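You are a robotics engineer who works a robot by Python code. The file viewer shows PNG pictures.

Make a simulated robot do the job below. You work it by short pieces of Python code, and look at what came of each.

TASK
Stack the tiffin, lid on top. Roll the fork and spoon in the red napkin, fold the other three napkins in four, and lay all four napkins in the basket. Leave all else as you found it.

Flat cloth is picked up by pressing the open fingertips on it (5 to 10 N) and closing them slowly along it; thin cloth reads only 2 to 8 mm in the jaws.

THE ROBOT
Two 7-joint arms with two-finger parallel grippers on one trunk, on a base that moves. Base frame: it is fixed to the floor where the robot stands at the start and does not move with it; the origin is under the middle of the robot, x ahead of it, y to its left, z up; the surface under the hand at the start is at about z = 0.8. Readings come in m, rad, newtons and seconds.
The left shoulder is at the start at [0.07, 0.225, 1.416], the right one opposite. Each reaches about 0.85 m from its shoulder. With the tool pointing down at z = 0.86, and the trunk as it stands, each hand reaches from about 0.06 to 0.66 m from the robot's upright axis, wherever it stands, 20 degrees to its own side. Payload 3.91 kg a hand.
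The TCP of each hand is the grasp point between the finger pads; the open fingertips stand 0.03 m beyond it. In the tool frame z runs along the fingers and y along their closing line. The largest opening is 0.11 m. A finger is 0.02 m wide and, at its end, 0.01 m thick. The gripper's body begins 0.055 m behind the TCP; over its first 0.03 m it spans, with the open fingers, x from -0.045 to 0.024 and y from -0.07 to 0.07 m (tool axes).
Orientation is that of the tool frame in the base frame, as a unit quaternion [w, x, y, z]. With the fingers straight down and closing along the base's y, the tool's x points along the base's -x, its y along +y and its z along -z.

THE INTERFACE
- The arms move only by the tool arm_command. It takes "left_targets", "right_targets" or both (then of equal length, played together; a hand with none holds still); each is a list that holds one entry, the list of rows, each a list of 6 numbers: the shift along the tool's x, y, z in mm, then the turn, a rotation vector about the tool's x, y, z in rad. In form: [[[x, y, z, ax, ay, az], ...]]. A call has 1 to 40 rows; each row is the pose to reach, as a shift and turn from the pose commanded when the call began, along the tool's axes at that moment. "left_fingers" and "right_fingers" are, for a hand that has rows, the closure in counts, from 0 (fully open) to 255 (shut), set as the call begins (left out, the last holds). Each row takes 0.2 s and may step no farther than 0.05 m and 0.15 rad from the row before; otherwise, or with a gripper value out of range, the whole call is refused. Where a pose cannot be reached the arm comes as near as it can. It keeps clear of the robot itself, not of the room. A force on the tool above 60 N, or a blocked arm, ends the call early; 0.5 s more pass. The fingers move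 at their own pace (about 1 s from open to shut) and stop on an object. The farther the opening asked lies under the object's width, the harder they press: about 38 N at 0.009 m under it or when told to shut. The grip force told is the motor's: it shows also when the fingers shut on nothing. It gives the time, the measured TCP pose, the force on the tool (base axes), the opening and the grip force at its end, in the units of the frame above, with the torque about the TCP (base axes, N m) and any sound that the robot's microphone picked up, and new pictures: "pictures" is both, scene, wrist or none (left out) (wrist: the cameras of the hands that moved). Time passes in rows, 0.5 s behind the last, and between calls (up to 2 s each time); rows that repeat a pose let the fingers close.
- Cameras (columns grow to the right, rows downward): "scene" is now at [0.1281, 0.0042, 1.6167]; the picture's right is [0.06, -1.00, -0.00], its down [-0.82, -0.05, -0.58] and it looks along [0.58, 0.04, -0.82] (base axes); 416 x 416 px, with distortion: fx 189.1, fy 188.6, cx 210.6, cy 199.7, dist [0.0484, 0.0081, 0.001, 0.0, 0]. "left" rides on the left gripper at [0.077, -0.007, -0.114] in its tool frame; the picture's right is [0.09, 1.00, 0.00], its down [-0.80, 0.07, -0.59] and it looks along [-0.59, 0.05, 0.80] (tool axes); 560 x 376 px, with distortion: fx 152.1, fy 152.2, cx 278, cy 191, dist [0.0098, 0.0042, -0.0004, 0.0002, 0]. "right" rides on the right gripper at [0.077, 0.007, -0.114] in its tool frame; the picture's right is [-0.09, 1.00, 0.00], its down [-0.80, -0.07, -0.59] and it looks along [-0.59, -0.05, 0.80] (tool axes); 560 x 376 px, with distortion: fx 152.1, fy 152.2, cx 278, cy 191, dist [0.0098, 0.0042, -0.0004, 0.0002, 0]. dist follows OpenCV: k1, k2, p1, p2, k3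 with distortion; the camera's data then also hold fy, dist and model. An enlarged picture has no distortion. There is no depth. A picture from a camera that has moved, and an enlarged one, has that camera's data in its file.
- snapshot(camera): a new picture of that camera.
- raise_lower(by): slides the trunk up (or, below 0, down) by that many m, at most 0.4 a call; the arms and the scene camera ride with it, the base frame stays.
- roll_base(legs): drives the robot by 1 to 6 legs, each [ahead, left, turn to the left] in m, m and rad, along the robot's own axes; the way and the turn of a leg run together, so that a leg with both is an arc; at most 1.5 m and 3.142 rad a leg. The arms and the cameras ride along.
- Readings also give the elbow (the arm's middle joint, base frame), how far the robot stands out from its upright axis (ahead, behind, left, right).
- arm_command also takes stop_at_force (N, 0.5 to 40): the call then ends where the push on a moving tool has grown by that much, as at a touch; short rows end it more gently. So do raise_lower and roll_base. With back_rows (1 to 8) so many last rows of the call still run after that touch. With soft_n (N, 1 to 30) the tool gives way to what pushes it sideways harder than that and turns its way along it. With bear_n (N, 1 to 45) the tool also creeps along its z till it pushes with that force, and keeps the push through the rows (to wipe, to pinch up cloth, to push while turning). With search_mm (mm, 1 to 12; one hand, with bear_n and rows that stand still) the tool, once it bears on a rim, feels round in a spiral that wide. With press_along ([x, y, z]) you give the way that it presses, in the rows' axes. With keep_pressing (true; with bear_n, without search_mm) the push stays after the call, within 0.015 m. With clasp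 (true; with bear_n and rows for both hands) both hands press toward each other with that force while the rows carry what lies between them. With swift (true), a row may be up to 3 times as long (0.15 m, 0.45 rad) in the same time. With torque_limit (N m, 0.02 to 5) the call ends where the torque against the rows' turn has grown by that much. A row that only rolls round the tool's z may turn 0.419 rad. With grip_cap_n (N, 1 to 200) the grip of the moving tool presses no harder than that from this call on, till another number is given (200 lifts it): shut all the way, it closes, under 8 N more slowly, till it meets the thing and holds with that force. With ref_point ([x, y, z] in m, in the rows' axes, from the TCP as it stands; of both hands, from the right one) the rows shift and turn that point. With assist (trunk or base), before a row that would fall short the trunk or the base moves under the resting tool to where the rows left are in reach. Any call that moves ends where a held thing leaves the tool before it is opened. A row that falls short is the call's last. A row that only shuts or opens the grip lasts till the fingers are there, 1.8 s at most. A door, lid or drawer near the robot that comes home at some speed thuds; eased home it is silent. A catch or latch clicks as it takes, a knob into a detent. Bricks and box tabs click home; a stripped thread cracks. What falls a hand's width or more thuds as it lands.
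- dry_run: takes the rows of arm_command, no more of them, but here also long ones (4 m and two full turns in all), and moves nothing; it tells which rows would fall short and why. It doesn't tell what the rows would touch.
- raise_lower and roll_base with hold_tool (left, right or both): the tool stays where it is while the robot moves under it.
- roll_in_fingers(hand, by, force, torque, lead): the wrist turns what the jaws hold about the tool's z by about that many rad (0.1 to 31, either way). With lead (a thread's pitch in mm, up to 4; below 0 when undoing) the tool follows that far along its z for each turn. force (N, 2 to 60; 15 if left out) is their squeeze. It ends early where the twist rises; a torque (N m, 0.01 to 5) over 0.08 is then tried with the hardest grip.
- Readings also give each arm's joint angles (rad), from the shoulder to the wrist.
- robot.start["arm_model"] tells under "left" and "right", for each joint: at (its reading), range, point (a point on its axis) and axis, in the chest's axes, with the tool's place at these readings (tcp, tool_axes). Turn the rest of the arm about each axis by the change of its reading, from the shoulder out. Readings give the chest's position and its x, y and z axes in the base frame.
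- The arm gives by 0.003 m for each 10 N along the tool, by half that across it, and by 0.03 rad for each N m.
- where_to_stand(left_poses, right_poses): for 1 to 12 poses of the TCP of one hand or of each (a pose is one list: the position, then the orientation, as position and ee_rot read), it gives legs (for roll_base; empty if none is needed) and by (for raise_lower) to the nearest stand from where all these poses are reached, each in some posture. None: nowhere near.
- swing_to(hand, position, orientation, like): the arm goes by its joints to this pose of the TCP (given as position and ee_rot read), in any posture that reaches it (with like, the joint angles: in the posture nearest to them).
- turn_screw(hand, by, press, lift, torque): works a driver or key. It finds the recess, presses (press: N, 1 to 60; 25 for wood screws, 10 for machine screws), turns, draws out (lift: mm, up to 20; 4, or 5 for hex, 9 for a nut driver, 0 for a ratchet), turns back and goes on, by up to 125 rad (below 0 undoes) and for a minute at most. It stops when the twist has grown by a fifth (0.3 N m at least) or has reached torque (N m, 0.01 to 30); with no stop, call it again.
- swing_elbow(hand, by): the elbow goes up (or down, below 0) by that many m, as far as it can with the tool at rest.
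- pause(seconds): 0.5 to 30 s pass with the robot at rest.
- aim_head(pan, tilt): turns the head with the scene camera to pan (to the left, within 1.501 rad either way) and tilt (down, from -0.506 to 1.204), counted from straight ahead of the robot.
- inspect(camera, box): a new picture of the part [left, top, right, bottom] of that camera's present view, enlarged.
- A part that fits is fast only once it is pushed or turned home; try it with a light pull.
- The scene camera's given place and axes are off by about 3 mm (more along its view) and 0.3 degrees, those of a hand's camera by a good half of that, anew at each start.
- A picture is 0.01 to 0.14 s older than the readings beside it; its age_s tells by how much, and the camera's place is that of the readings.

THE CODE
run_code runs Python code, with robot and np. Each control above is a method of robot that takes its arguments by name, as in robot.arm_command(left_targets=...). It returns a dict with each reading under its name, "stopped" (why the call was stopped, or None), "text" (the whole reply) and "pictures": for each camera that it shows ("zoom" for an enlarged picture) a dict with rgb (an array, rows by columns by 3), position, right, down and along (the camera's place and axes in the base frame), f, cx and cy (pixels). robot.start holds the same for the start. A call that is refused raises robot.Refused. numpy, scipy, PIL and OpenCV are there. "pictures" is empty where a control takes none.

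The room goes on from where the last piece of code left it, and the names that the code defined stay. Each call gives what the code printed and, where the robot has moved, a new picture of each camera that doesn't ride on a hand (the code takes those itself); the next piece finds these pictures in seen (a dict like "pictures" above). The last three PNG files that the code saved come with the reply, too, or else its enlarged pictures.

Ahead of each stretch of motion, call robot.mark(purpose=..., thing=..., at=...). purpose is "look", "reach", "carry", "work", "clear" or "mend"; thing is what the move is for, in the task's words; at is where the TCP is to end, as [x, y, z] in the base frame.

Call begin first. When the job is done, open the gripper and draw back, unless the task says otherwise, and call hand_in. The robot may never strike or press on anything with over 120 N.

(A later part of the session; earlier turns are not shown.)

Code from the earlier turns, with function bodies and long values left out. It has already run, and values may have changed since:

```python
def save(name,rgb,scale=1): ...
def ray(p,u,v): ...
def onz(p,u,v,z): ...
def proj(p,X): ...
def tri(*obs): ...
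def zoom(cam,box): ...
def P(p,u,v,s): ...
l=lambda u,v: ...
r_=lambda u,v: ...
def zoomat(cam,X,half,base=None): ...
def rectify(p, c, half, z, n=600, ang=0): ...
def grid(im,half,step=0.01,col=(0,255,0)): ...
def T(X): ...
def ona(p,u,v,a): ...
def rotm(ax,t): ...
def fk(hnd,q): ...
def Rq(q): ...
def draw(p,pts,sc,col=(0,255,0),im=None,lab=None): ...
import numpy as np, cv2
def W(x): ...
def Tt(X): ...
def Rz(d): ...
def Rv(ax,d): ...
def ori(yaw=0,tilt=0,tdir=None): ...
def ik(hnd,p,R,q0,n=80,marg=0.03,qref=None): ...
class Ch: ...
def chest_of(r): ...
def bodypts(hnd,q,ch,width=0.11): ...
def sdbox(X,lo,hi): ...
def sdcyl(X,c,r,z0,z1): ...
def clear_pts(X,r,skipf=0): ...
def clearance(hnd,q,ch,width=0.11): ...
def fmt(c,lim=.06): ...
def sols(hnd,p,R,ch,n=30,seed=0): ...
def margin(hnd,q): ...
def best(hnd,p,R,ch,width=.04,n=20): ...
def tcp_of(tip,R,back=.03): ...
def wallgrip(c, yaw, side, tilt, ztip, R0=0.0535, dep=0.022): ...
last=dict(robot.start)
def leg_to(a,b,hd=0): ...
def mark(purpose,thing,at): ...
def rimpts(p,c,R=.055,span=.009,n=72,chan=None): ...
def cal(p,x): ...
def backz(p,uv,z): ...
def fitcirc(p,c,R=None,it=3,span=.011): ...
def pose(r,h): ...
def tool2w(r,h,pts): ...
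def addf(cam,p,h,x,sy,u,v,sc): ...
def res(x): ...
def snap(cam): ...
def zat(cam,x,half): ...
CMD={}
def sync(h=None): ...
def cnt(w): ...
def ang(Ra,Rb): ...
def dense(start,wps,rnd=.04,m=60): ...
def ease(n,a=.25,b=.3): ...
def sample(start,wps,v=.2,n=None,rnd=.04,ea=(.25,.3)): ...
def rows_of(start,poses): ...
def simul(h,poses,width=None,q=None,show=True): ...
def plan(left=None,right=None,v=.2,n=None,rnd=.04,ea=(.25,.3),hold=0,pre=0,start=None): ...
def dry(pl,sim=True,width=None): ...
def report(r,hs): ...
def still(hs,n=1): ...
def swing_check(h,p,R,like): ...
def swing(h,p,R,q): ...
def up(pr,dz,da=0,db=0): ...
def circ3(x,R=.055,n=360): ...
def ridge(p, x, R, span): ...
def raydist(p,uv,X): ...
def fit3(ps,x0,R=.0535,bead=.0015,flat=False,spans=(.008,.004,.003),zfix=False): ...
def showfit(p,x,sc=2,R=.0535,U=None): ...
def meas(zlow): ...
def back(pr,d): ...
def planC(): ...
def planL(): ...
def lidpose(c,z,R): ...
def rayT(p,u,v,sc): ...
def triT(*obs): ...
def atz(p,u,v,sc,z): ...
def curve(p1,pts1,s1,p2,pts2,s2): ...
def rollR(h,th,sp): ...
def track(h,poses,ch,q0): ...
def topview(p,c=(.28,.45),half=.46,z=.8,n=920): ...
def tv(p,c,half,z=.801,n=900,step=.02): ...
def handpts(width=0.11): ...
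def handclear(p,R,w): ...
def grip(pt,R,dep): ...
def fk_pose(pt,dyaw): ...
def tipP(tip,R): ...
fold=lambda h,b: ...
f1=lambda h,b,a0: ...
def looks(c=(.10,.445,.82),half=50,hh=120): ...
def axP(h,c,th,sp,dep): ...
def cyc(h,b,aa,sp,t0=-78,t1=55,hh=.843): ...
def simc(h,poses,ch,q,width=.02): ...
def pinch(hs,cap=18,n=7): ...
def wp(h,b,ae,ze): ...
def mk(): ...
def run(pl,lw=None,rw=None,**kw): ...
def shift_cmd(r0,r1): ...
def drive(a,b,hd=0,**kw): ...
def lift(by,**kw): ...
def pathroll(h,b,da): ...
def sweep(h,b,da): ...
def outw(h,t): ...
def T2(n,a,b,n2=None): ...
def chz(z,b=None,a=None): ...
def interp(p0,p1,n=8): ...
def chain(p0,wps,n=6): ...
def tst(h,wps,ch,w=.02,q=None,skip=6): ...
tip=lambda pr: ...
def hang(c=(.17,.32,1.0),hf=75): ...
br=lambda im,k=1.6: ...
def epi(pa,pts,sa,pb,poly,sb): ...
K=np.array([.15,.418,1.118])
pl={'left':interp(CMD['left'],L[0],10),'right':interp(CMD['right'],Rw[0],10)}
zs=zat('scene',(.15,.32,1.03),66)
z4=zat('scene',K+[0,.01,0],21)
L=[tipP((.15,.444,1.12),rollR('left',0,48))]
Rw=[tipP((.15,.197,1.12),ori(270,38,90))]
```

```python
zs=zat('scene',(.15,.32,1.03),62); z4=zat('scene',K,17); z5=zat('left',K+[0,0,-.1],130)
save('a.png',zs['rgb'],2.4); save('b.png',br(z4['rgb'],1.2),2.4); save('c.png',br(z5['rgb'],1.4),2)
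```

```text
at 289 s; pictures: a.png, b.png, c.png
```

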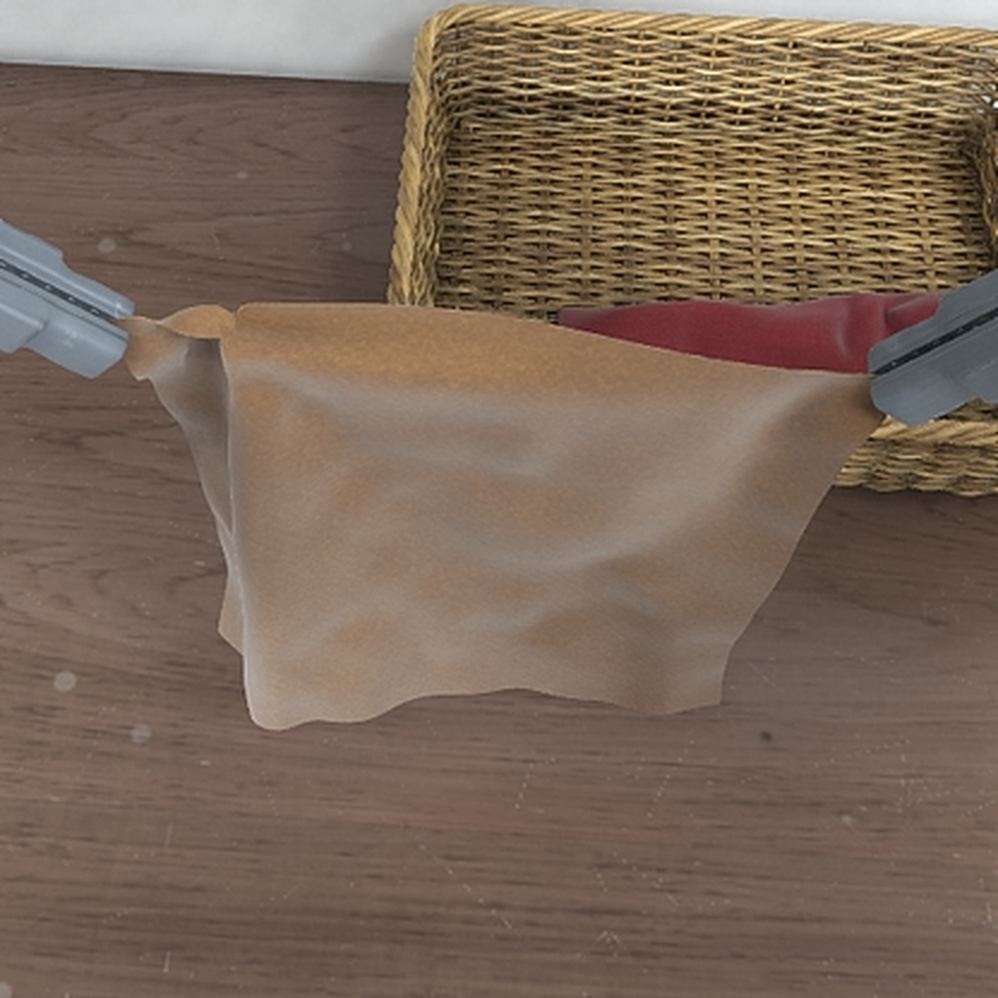

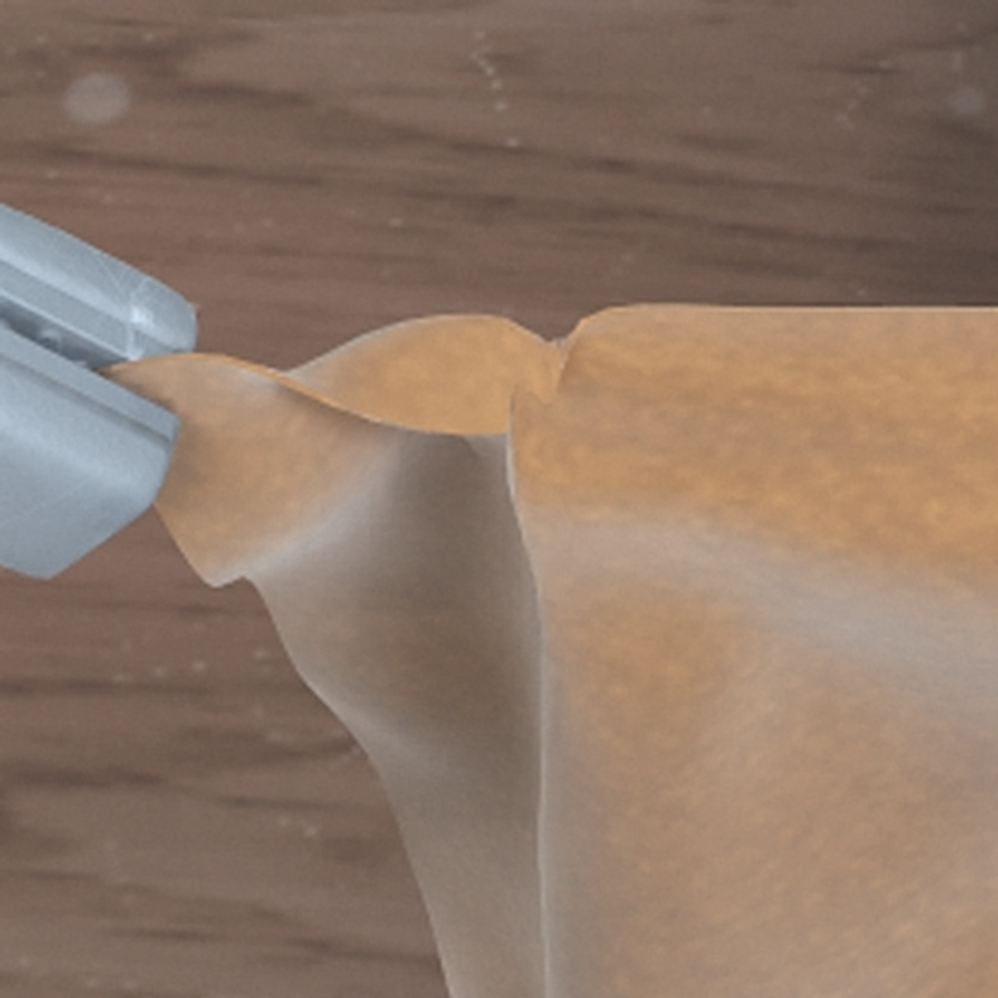

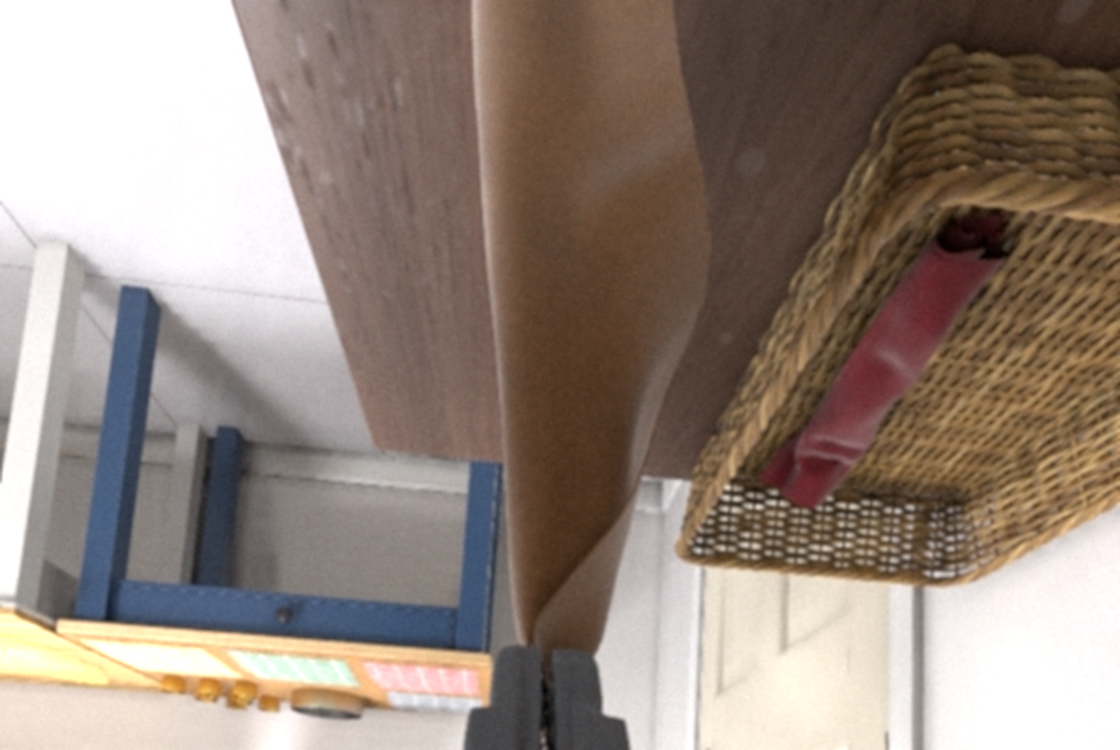

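```python
L=[tipP((.15,.450,1.12),rollR('left',0,20)),tipP((.15,.466,1.12),rollR('left',0,0))]; Rw=[tipP((.15,.192,1.12),ori(270,38,90)),tipP((.15,.178,1.12),ori(270,38,90))]
pl=plan(left=L,right=Rw,n=12,ea=(.1,.1)); t=dry(pl,width=.003)
print([round(float(np.linalg.norm(tip(a)-tip(b))),3) for a,b in zip(pl['left'],pl['right'])])
if 'every' in t:
    mark('mend','brown napkin',L[-1][0])
    r=run(pl,stop_at_force=16)
    print(np.linalg.norm(tip(pose(last,'left'))-tip(pose(last,'right'))))
    zs=zat('scene',(.15,.32,1.03),66); z4=zat('scene',K+[0,.01,0],21)
    save('a.png',zs['rgb'],2.4); save('b.png',br(z4['rgb'],1.2),2.4)
```

```text
sim left 12 rows err 0.0002 margin 0.03 {} q [ 2.03  0.7  -1.85  2.03 -1.44  0.32  1.31]
 sim right 12 rows err 0.0001 margin 0.38 {} q [ 2.1   1.23 -2.12  2.12 -0.88  0.52 -2.1 ]
 dry: every row is in reach
[0.25, 0.252, 0.254, 0.257, 0.259, 0.262, 0.266, 0.27, 0.275, 0.28, 0.285, 0.288]
left tcp [0.1519 0.4598 1.1516] tip [0.1521 0.4576 1.1217] err mm [ 1.9 -6.2  1.6] 0.074 rad F [-0.2 -6.6  0.2] M [-0.36 -0.14  0.05] w 0.0015 gf 29.3 q [ 2.13  0.73 -1.96  2.08 -1.3   0.37  1.33]
right tcp [0.1502 0.1639 1.1434] tip [0.1505 0.1822 1.1196] err mm [ 0.2  4.4 -0.2] 0.010 rad F [ 1.6  4.  -2. ] M [0.69 0.25 0.21] w 0.0016 gf 21.5 q [ 2.1   1.23 -2.1   2.14 -0.88  0.5  -2.07]
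t 291.7 chest z 1.3376 stopped: stopped in row 12 (right hand): the force on the tool changed by as much as was asked; the commanded pose now lies on the row's line, as far along as the tool got left joints allow a turn about the tool's z of: [4.363, -1.571] right joints allow a turn about the tool's z of: [5.061, -0.873] stopped in row 12 (right hand): the force on the tool changed by as much as was asked; the commanded pose now lies on the row's line, as far along as the tool got
  (synced left )
  (synced right )
0.2753944538804385
at 293 s; pictures: scene, a.png, b.png
```

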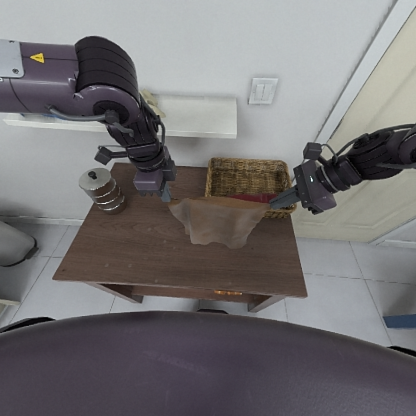

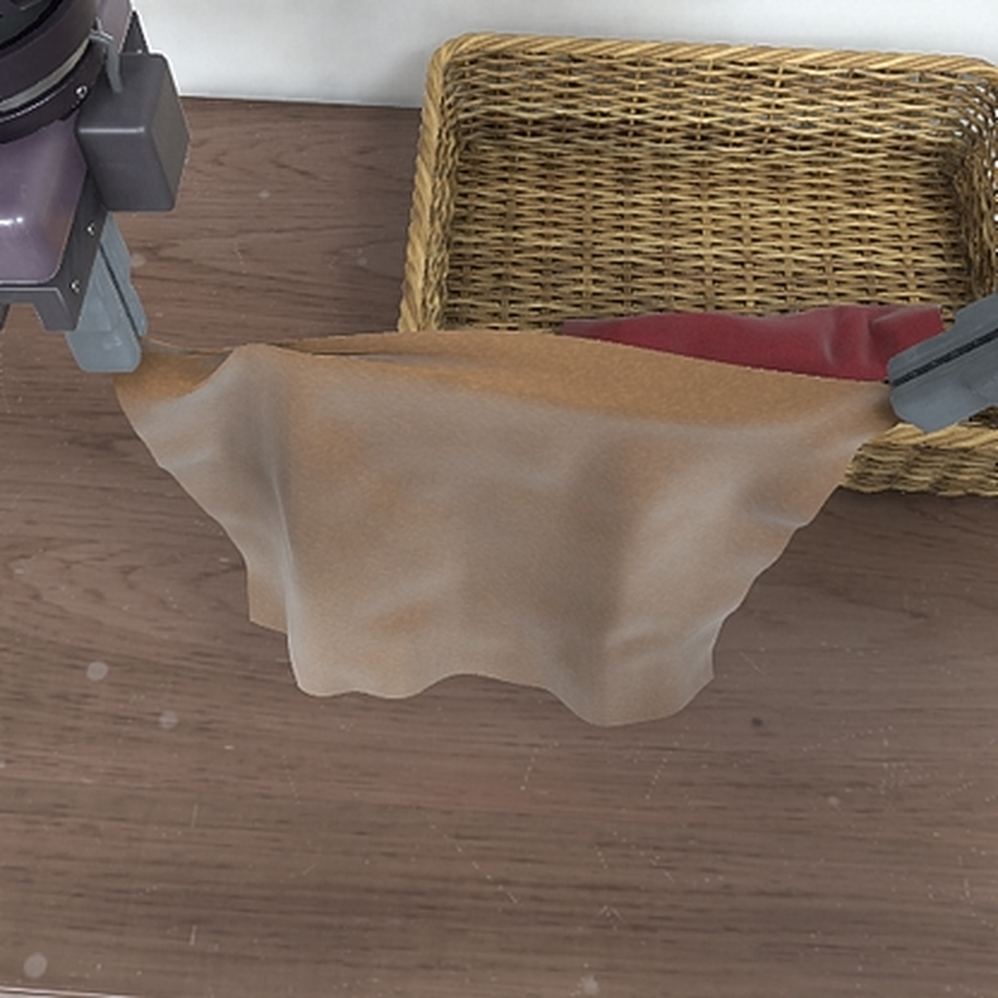

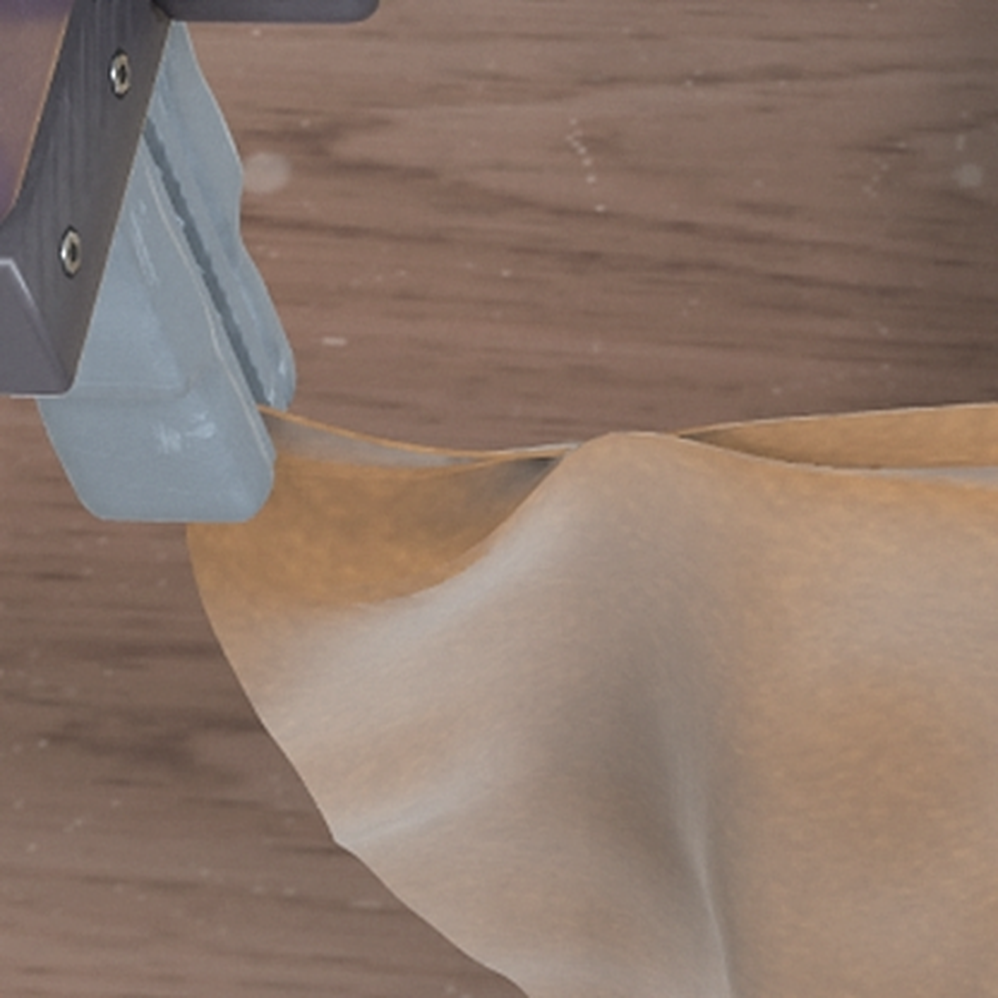

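```python
L=[tipP((.14,.443,1.11),rollR('left',0,15))]; Rw=[tipP((.14,.197,1.11),ori(270,36,90))]
r=run(plan(left=L,right=Rw,n=5))
```

```text
left tcp [0.1389 0.4525 1.1379] tip [0.1389 0.4448 1.1089] err mm [-1.1  1.8 -1.1] 0.003 rad F [ 0.6  0.1 -1. ] M [-0.16  0.14  0.04] w 0.0015 gf 28.6 q [ 2.1   0.89 -1.98  2.16 -1.14  0.35  1.31]
right tcp [0.1399 0.177  1.1341] tip [0.14   0.1945 1.1097] err mm [-0.1 -2.3 -0.2] 0.013 rad F [ 1.8 -2.8 -1.4] M [0.54 0.17 0.18] w 0.0016 gf 21.5 q [ 2.08  1.19 -2.1   2.19 -0.87  0.44 -2.02]
t 294.8 chest z 1.3378 stopped: None left joints allow a turn about the tool's z of: [4.363, -1.745] right joints allow a turn about the tool's z of: [5.061, -1.047]
at 295 s; pictures: scene
```

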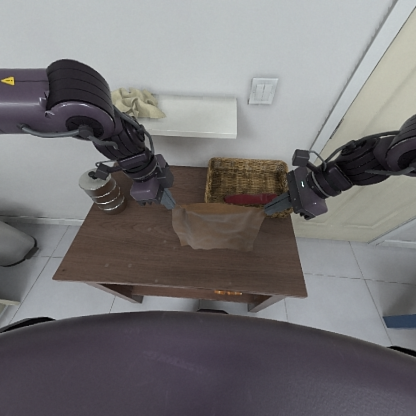

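```python
K=np.array([.14,.415,1.108])
zs=zat('scene',(.14,.32,1.02),62); z4=zat('scene',K,19); z5=zat('left',K+[0,0,-.1],110)
save('a.png',zs['rgb'],2.4); save('b.png',br(z4['rgb'],1.2),2.4); save('c.png',br(z5['rgb'],1.4),2)
```

```text
at 297 s; pictures: a.png, b.png, c.png
```

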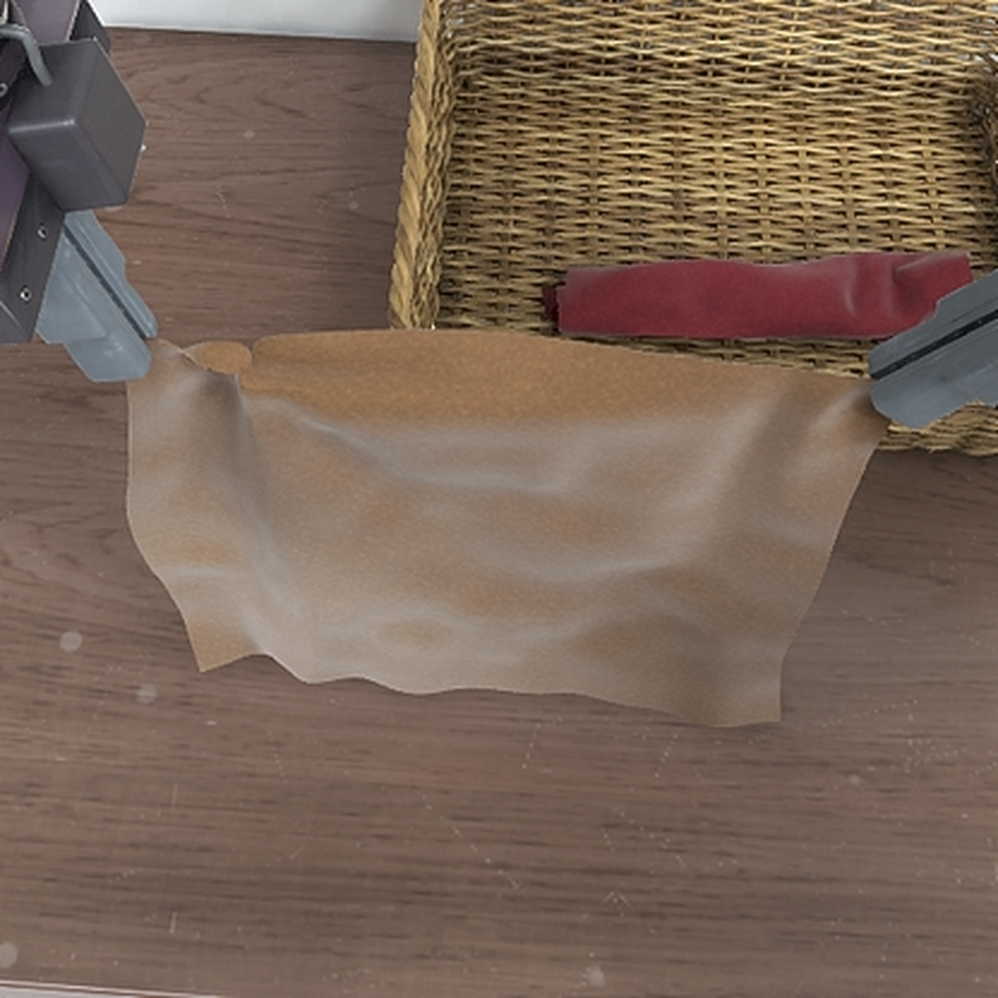

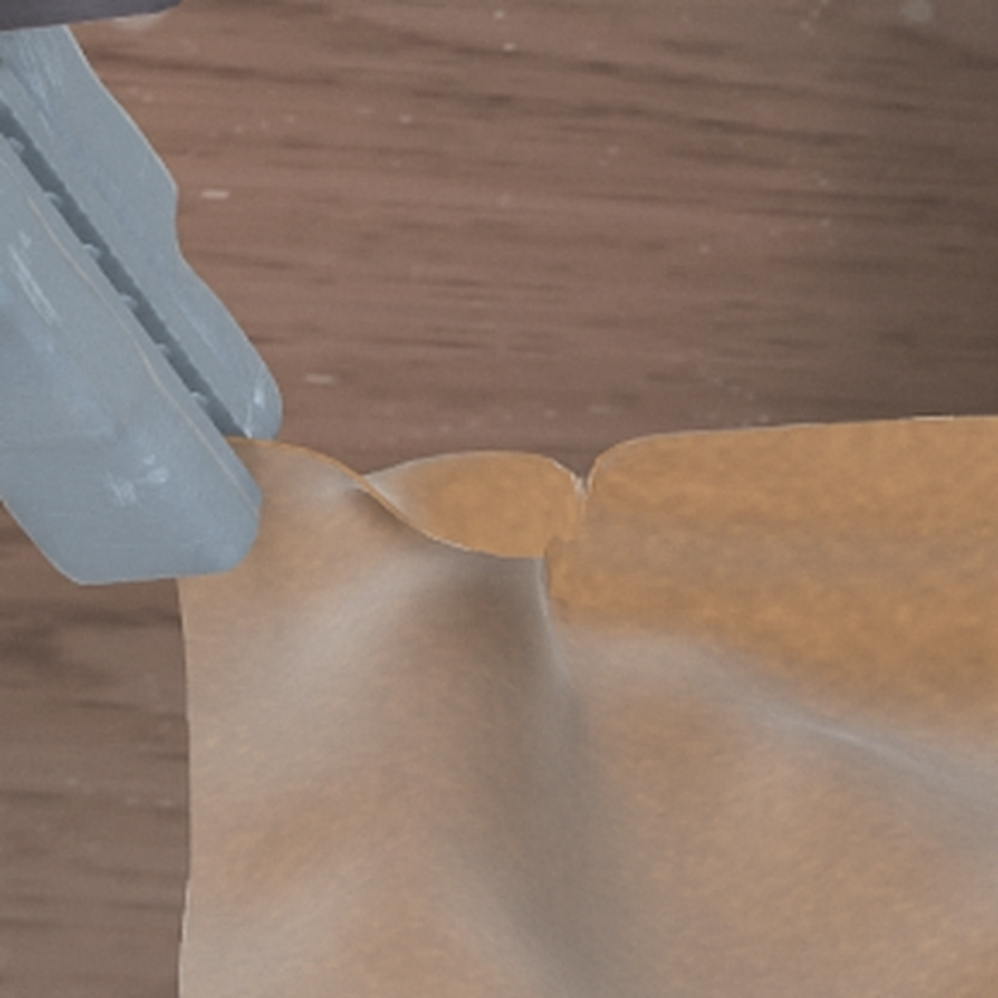

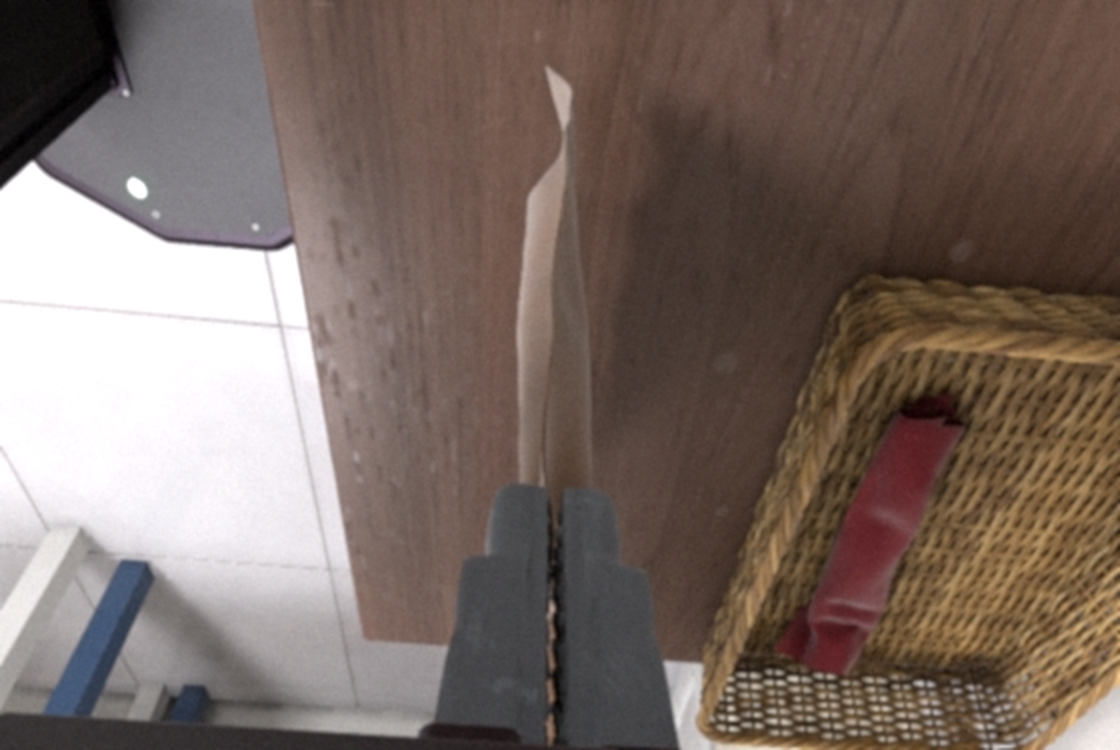

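```python
Xbl,e=triT((zs,200,671,2.4),(z5,545,65,2)); print('BL',Xbl,e)
o,d=rayT(zs,780,721,2.4); print('BR',[o+d*(a-o[0])/d[0] for a in (.13,.14,.15)])
o,d=rayT(zs,500,690,2.4); print('mid',[o+d*(a-o[0])/d[0] for a in (.13,.14,.15)])
RL=lambda th,sp=15: rollR('left',th,sp); RRt=lambda th,sp=34: Rv([0,1,0],th)@ori(270,sp,90)
bl,brr=.443,.196
wp=[(.095,1.092,4),(.075,1.078,6),(.10,1.058,3),(.17,1.005,-5),(.245,.945,-10)]
L=[tipP((a,bl,z),RL(th)) for a,z,th in wp]; Rw=[tipP((a,brr,z-.003),RRt(th)) for a,z,th in wp]
pl=plan(left=L,right=Rw,v=.09,rnd=.02); t=dry(pl,width=.003)
fin=[(.20,.915,-20),(.15,.865,-30),(.11,.818,-35)]
print(simc('left',chain(L[-1],[tipP((a,bl,z),RL(th,25)) for a,z,th in fin]),chest_of(last),np.array(last['left_joint angles']),.015))
print(simc('right',chain(Rw[-1],[tipP((a,brr,z),RRt(th)) for a,z,th in fin]),chest_of(last),np.array(last['right_joint angles']),.015))
```

```text
BL [0.1294 0.4533 0.8507] [0.0015, 0.0015]
BR [array([0.13  , 0.1814, 0.8375]), array([0.14  , 0.176 , 0.8111]), array([0.15  , 0.1707, 0.7846])]
mid [array([0.13  , 0.3125, 0.8532]), array([0.14  , 0.3121, 0.8274]), array([0.15  , 0.3117, 0.8016])]
 sim left 21 rows err 0.0002 margin 0.24 {} q [ 1.71  0.68 -2.15  1.74 -0.76  0.01  1.02]
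 sim right 21 rows err 0.0002 margin 0.22 {'basket': 0.049} q [ 1.65  0.86 -2.22  1.71 -0.43  0.25 -2.3 ]
 dry: every row is in reach
(0.0, 0.12, {'table': 0.006}, array([ 1.2,  0.9, -2.4,  1.9,  0.4, -0.5,  0.2]))
(0.0001, 0.03, {'table': 0.005, 'basket': 0.047}, array([ 1.1,  1. , -2.4,  1.9,  0.4, -0.2, -3. ]))
at 297 s; pictures: scene
```

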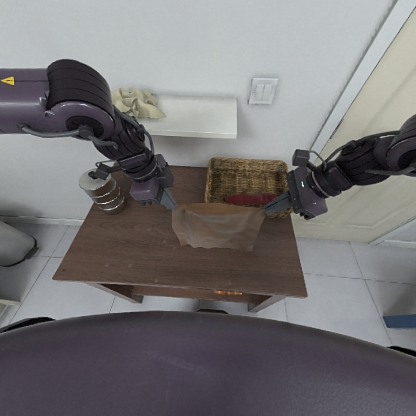

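```python
wp=[(.095,1.095,4),(.075,1.08,6),(.105,1.056,3),(.175,1.005,-4),(.245,.95,-8)]
L=[tipP((a,bl,z-.003),RL(th)) for a,z,th in wp]; Rw=[tipP((a,brr,z+.003),RRt(th)) for a,z,th in wp]
pl=plan(left=L,right=Rw,v=.09,rnd=.02); t=dry(pl,width=.003)
if 'every' in t:
    mark('work','brown napkin',L[-1][0])
    r=run(pl)
zs=zat('scene',(.17,.32,.84),52); z5=zat('left',(.16,.42,.82),110); z6=zat('right',(.16,.22,.82),110)
save('a.png',zs['rgb'],2.4); save('b.png',tv(zs,(.17,.32),.18,z=.802)); save('c.png',br(z5['rgb'],1.2),2)
```

```text
sim left 20 rows err 0.0002 margin 0.24 {} q [ 1.72  0.66 -2.15  1.72 -0.78  0.06  1.02]
 sim right 20 rows err 0.0002 margin 0.21 {'basket': 0.059} q [ 1.68  0.86 -2.21  1.71 -0.47  0.3  -2.27]
 dry: every row is in reach
left tcp [0.2407 0.453  0.9759] tip [0.2448 0.4454 0.9472] err mm [-0.2  2.2  0.2] 0.006 rad F [-1.2 -0.4 -0.2] M [-0.15 -0.14 -0.04] w 0.0015 gf 29.4 q [ 1.72  0.68 -2.15  1.74 -0.78  0.05  1.03]
right tcp [0.2411 0.1773 0.9772] tip [0.2445 0.194  0.9525] err mm [-0.4 -1.9 -0.4] 0.007 rad F [ 1.9 -1.9 -0.3] M [0.31 0.28 0.12] w 0.0016 gf 21.7 q [ 1.64  0.89 -2.14  1.72 -0.52  0.27 -2.3 ]
t 301.9 chest z 1.3395 stopped: None left joints allow a turn about the tool's z of: [4.189, -2.094] right joints allow a turn about the tool's z of: [5.585, -0.873]
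at 302 s; pictures: scene, a.png, b.png, c.png
```

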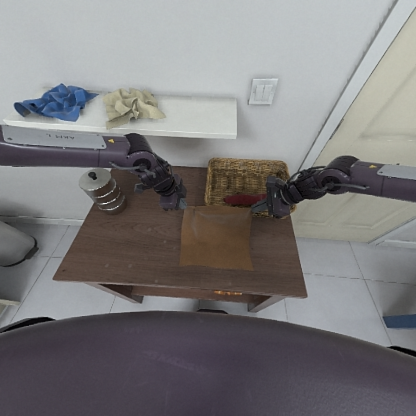

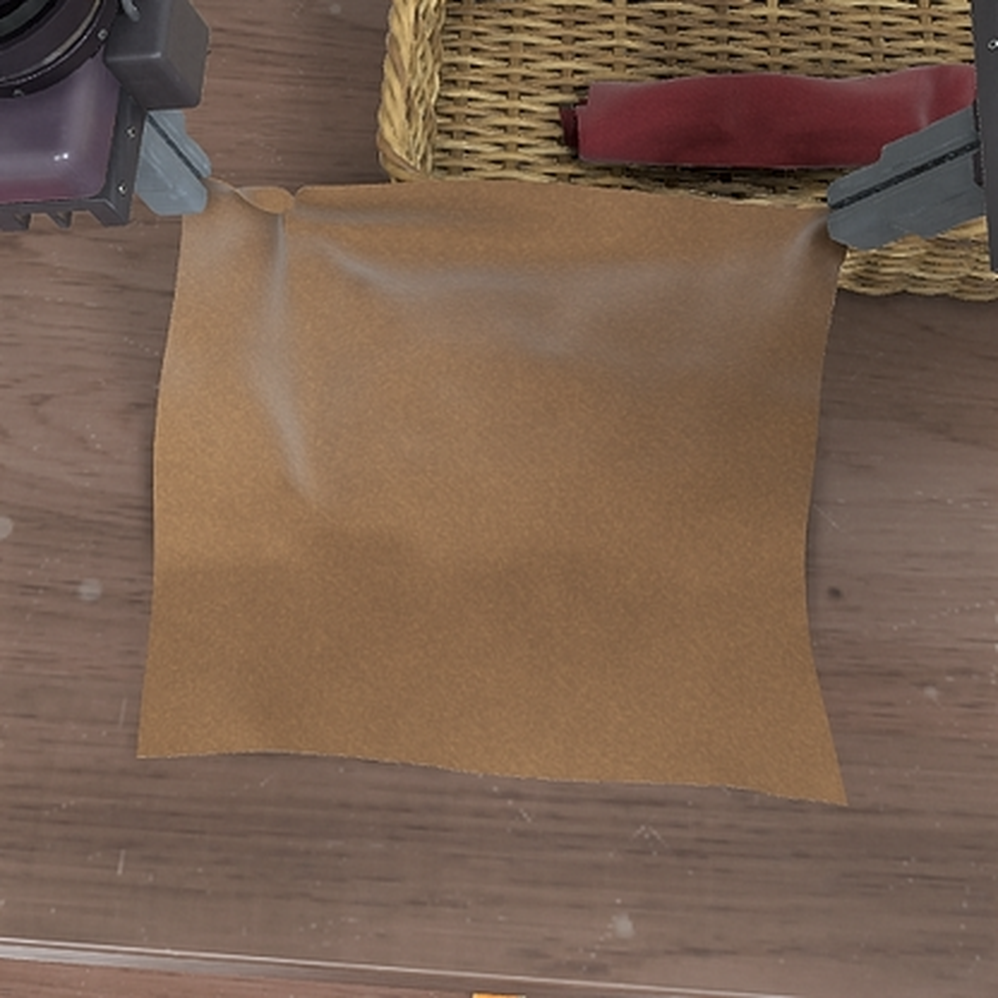

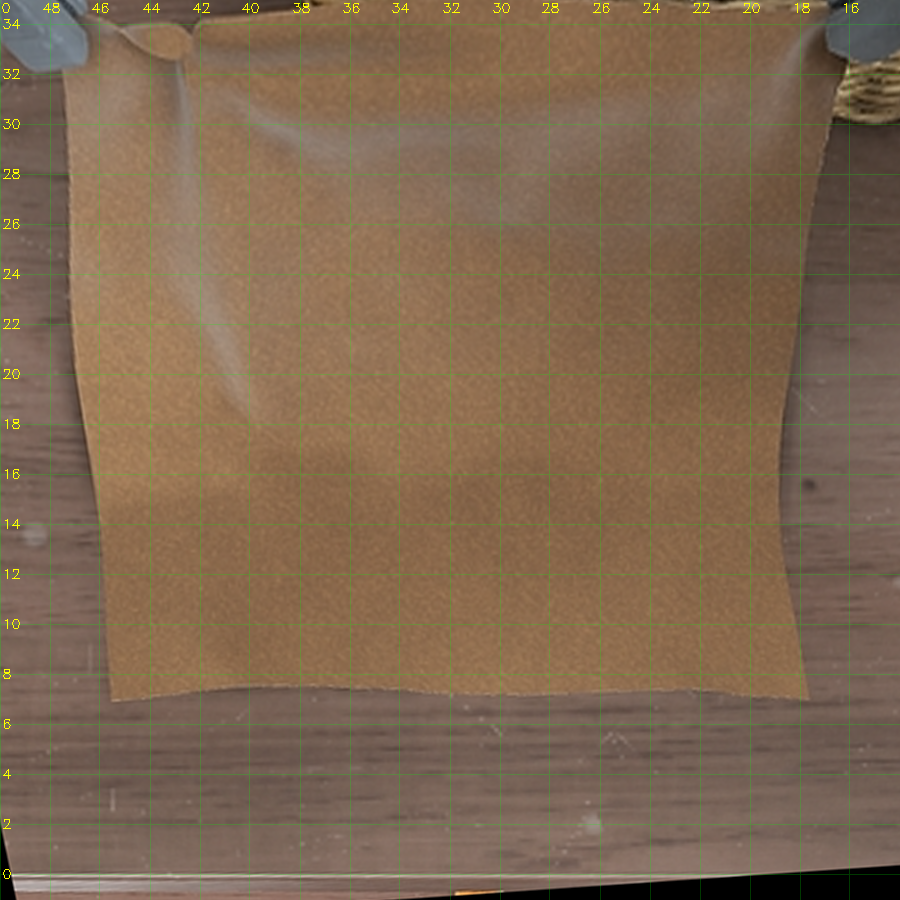

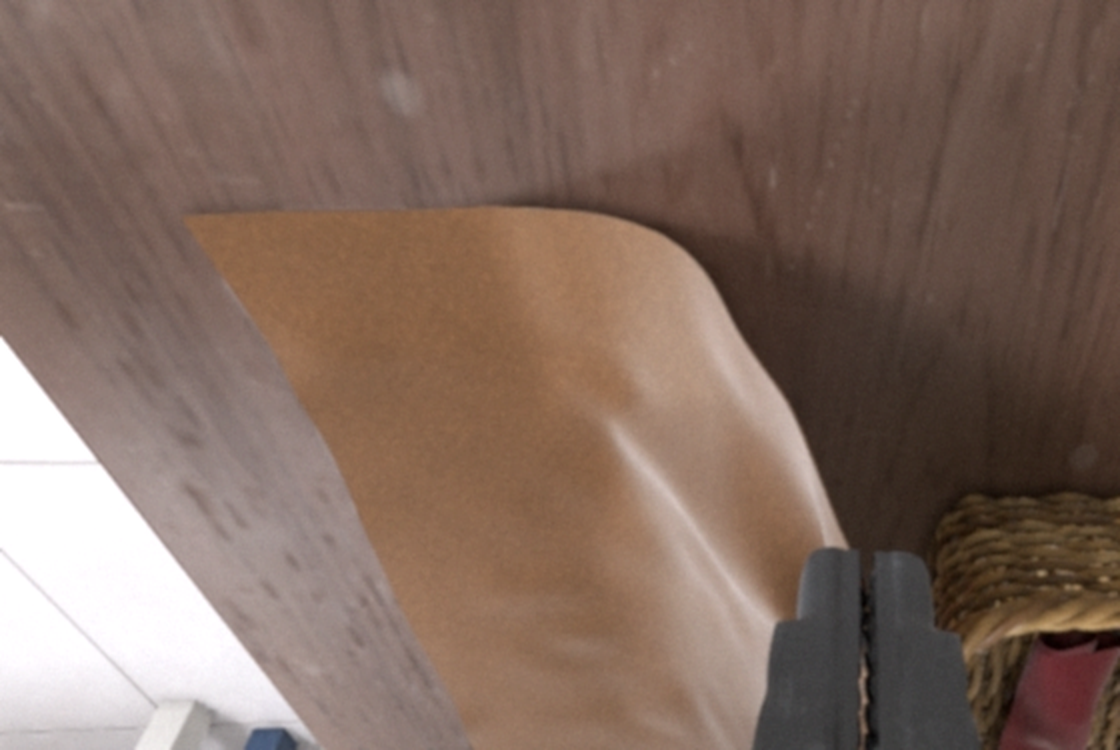

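```python
wp=[(.222,.942,-12),(.18,.913,-20),(.13,.868,-28),(.095,.833,-33),(.077,.817,-35)]
L=[tipP((a,.445,z),RL(th,15+(-th-8)*.2)) for a,z,th in wp]; Rw=[tipP((a+.012*i/4,.198,z+.001),RRt(th*.72,32)) for i,(a,z,th) in enumerate(wp)]
pl=plan(left=L,right=Rw,v=.085,rnd=.02); t=dry(pl,width=.003)
if 'every' in t:
    mark('work','brown napkin',L[-1][0])
    r=run(pl)
zs=zat('scene',(.14,.32,.81),50); z5=zat('left',(.09,.44,.805),90); z6=zat('right',(.09,.20,.805),90)
save('a.png',zs['rgb'],2.4); save('b.png',br(z5['rgb'],1.2),2); save('c.png',br(z6['rgb'],1.2),2)
```

```text
sim left 18 rows err 0.0002 margin 0.03 {'table': 0.009} q [ 1.15  0.85 -2.54  2.01  0.54 -0.66  0.13]
 sim right 18 rows err 0.0002 margin 0.17 {'table': 0.009, 'basket': 0.059} q [ 1.18  0.99 -2.37  1.95  0.2  -0.27 -2.83]
 dry: every row is in reach
left tcp [0.0611 0.4565 0.8403] tip [0.0771 0.4461 0.8172] err mm [0.2 1.1 0.3] 0.005 rad F [ 0.1 -0.1 -1.3] M [ 0.02 -0.09  0.2 ] w 0.0015 gf 29.0 q [ 0.86  1.02 -2.15  2.03  0.42 -0.61 -0.06]
right tcp [0.0785 0.1812 0.8411] tip [0.0892 0.197  0.818 ] err mm [ 0.3 -0.9  0.1] 0.007 rad F [ 2.5 -2.5  1.2] M [0.37 0.46 0.21] w 0.0016 gf 21.6 q [ 1.1   1.04 -2.26  1.96  0.14 -0.27 -2.88]
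t 306.1 chest z 1.338 stopped: None left joints allow a turn about the tool's z of: [3.142, -3.316] right joints allow a turn about the tool's z of: [6.109, -0.175]
at 306 s; pictures: scene, a.png, b.png, c.png
```

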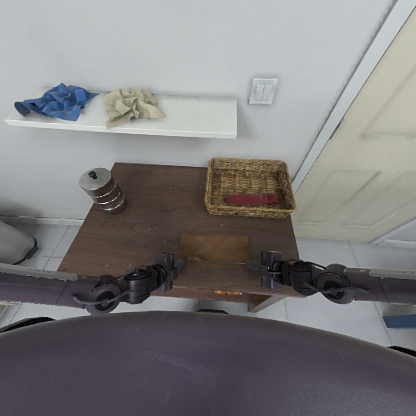

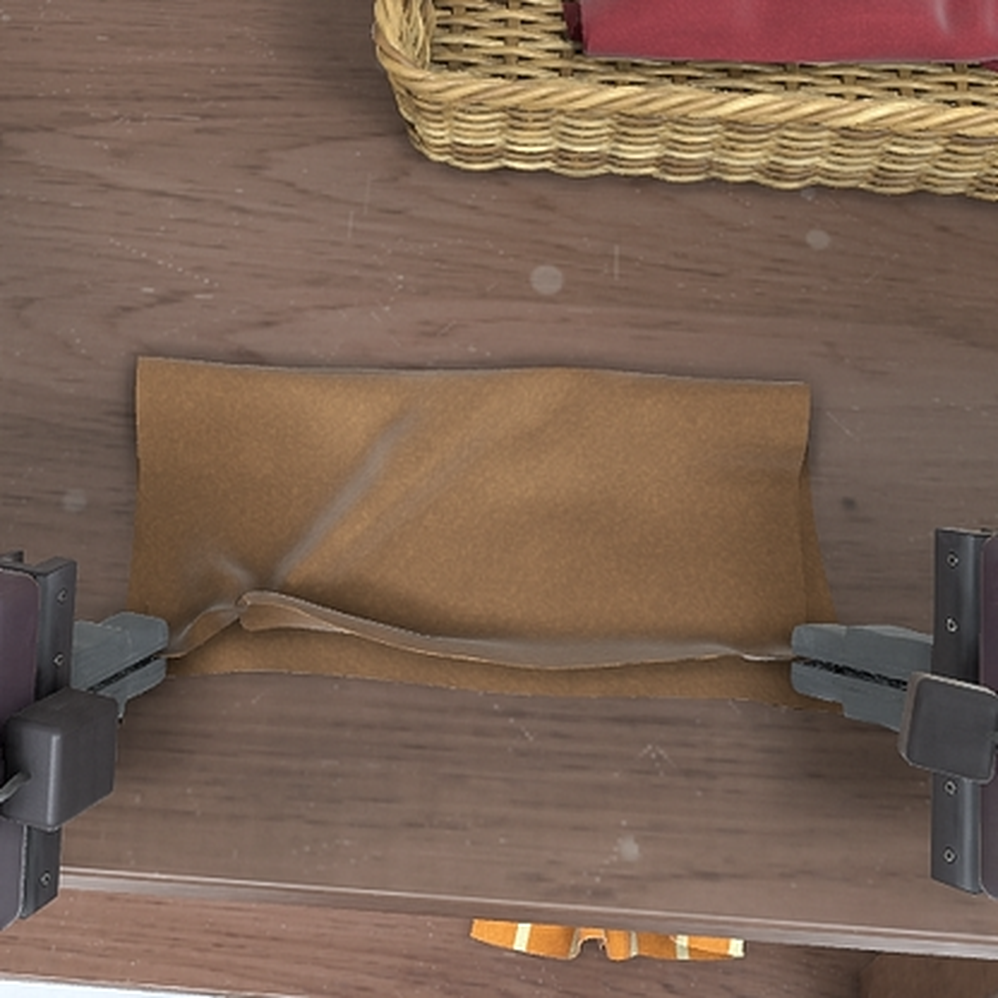

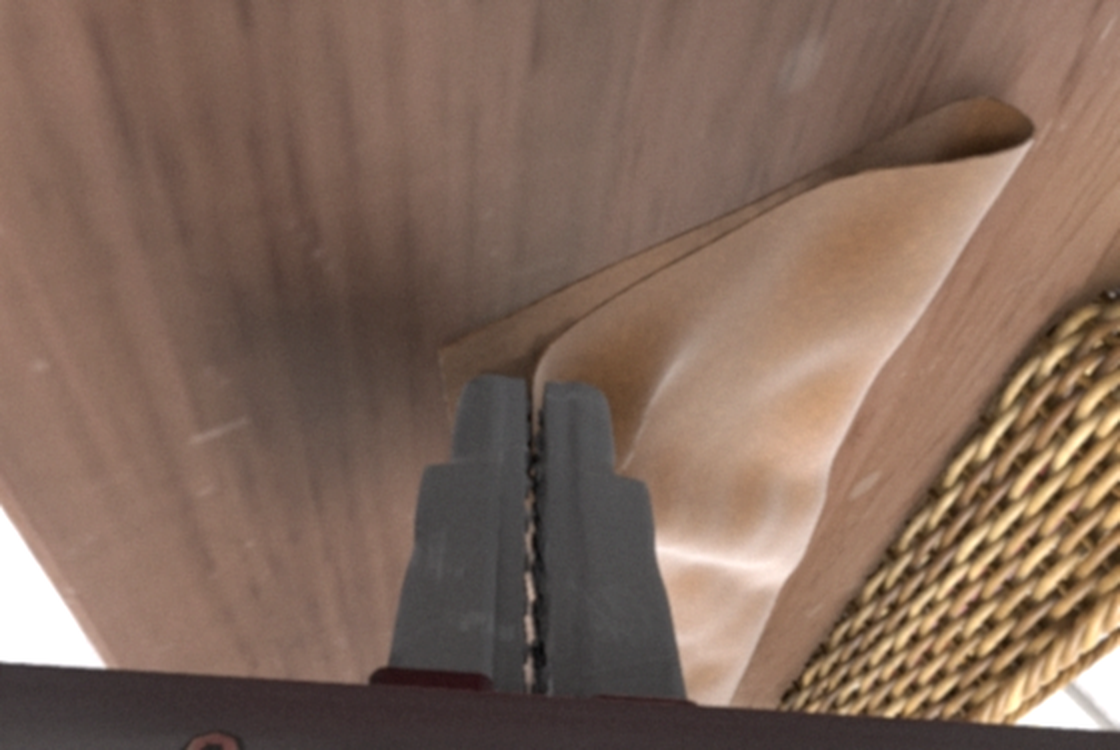

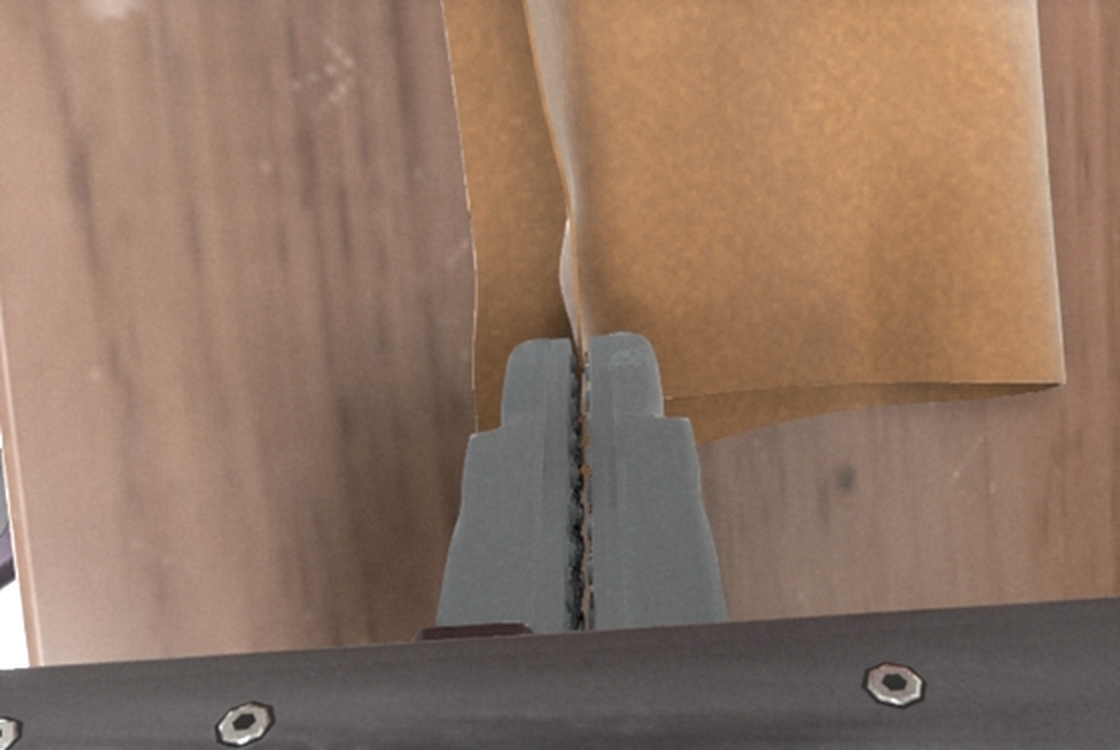

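```python
RLc=CMD['left'][1]; RRc=CMD['right'][1]
L=[tipP((.066,.448,.817),RLc),tipP((.052,.456,.822),RLc),tipP((.05,.465,.855),RL(-22,22))]
Rw=[tipP((.075,.194,.817),RRc),tipP((.056,.183,.820),RRc),tipP((.052,.172,.855),RRt(-15,30))]
pl=plan(left=L,right=Rw,n=9,rnd=.008,pre=1); t=dry(pl,width=.016)
print([tip(a)[0].round(3) for a in pl['left']])
if 'every' in t:
    mark('clear','brown napkin',L[-1][0])
    r=run(pl,lw=.016,rw=.016)
zs=zat('scene',(.14,.32,.81),50); z5=zat('left',(.09,.44,.805),90); z6=zat('right',(.09,.20,.805),90)
save('a.png',tv(zs,(.14,.32),.17,z=.804)); save('b.png',br(z5['rgb'],1.2),2); save('c.png',br(z6['rgb'],1.2),2)
```

```text
sim left 10 rows err 0.0001 margin 0.32 {'table': 0.005} q [ 1.04  1.21 -2.09  2.2  -0.1  -0.53  0.27]
 sim right 10 rows err 0.0002 margin 0.06 {'table': 0.006} q [ 1.26  1.22 -2.27  2.12 -0.17 -0.23 -2.73]
 dry: every row is in reach
[np.float64(0.077), np.float64(0.071), np.float64(0.061), np.float64(0.052), np.float64(0.052), np.float64(0.051), np.float64(0.051), np.float64(0.05), np.float64(0.05), np.float64(0.05)]
left tcp [0.0397 0.4775 0.8808] tip [0.0503 0.4664 0.855 ] err mm [0.2 1.2 0. ] 0.007 rad F [ 0.1 -1.7 -0.4] M [ 0.01 -0.05 -0.08] w 0.0155 gf 0.0 q [ 0.96  1.23 -2.01  2.21 -0.1  -0.54  0.23]
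right tcp [0.0448 0.1564 0.8805] tip [0.0517 0.1713 0.8554] err mm [-0.5 -0.6  0.4] 0.007 rad F [ 1.7 -1.6 -2.4] M [0.38 0.23 0.12] w 0.0156 gf 0.1 q [ 1.18  1.25 -2.18  2.14 -0.18 -0.25 -2.76]
t 309.3 chest z 1.3382 stopped: None left joints allow a turn about the tool's z of: [3.316, -2.793] right joints allow a turn about the tool's z of: [5.76, -0.349]
at 309 s; pictures: scene, a.png, b.png, c.png
```

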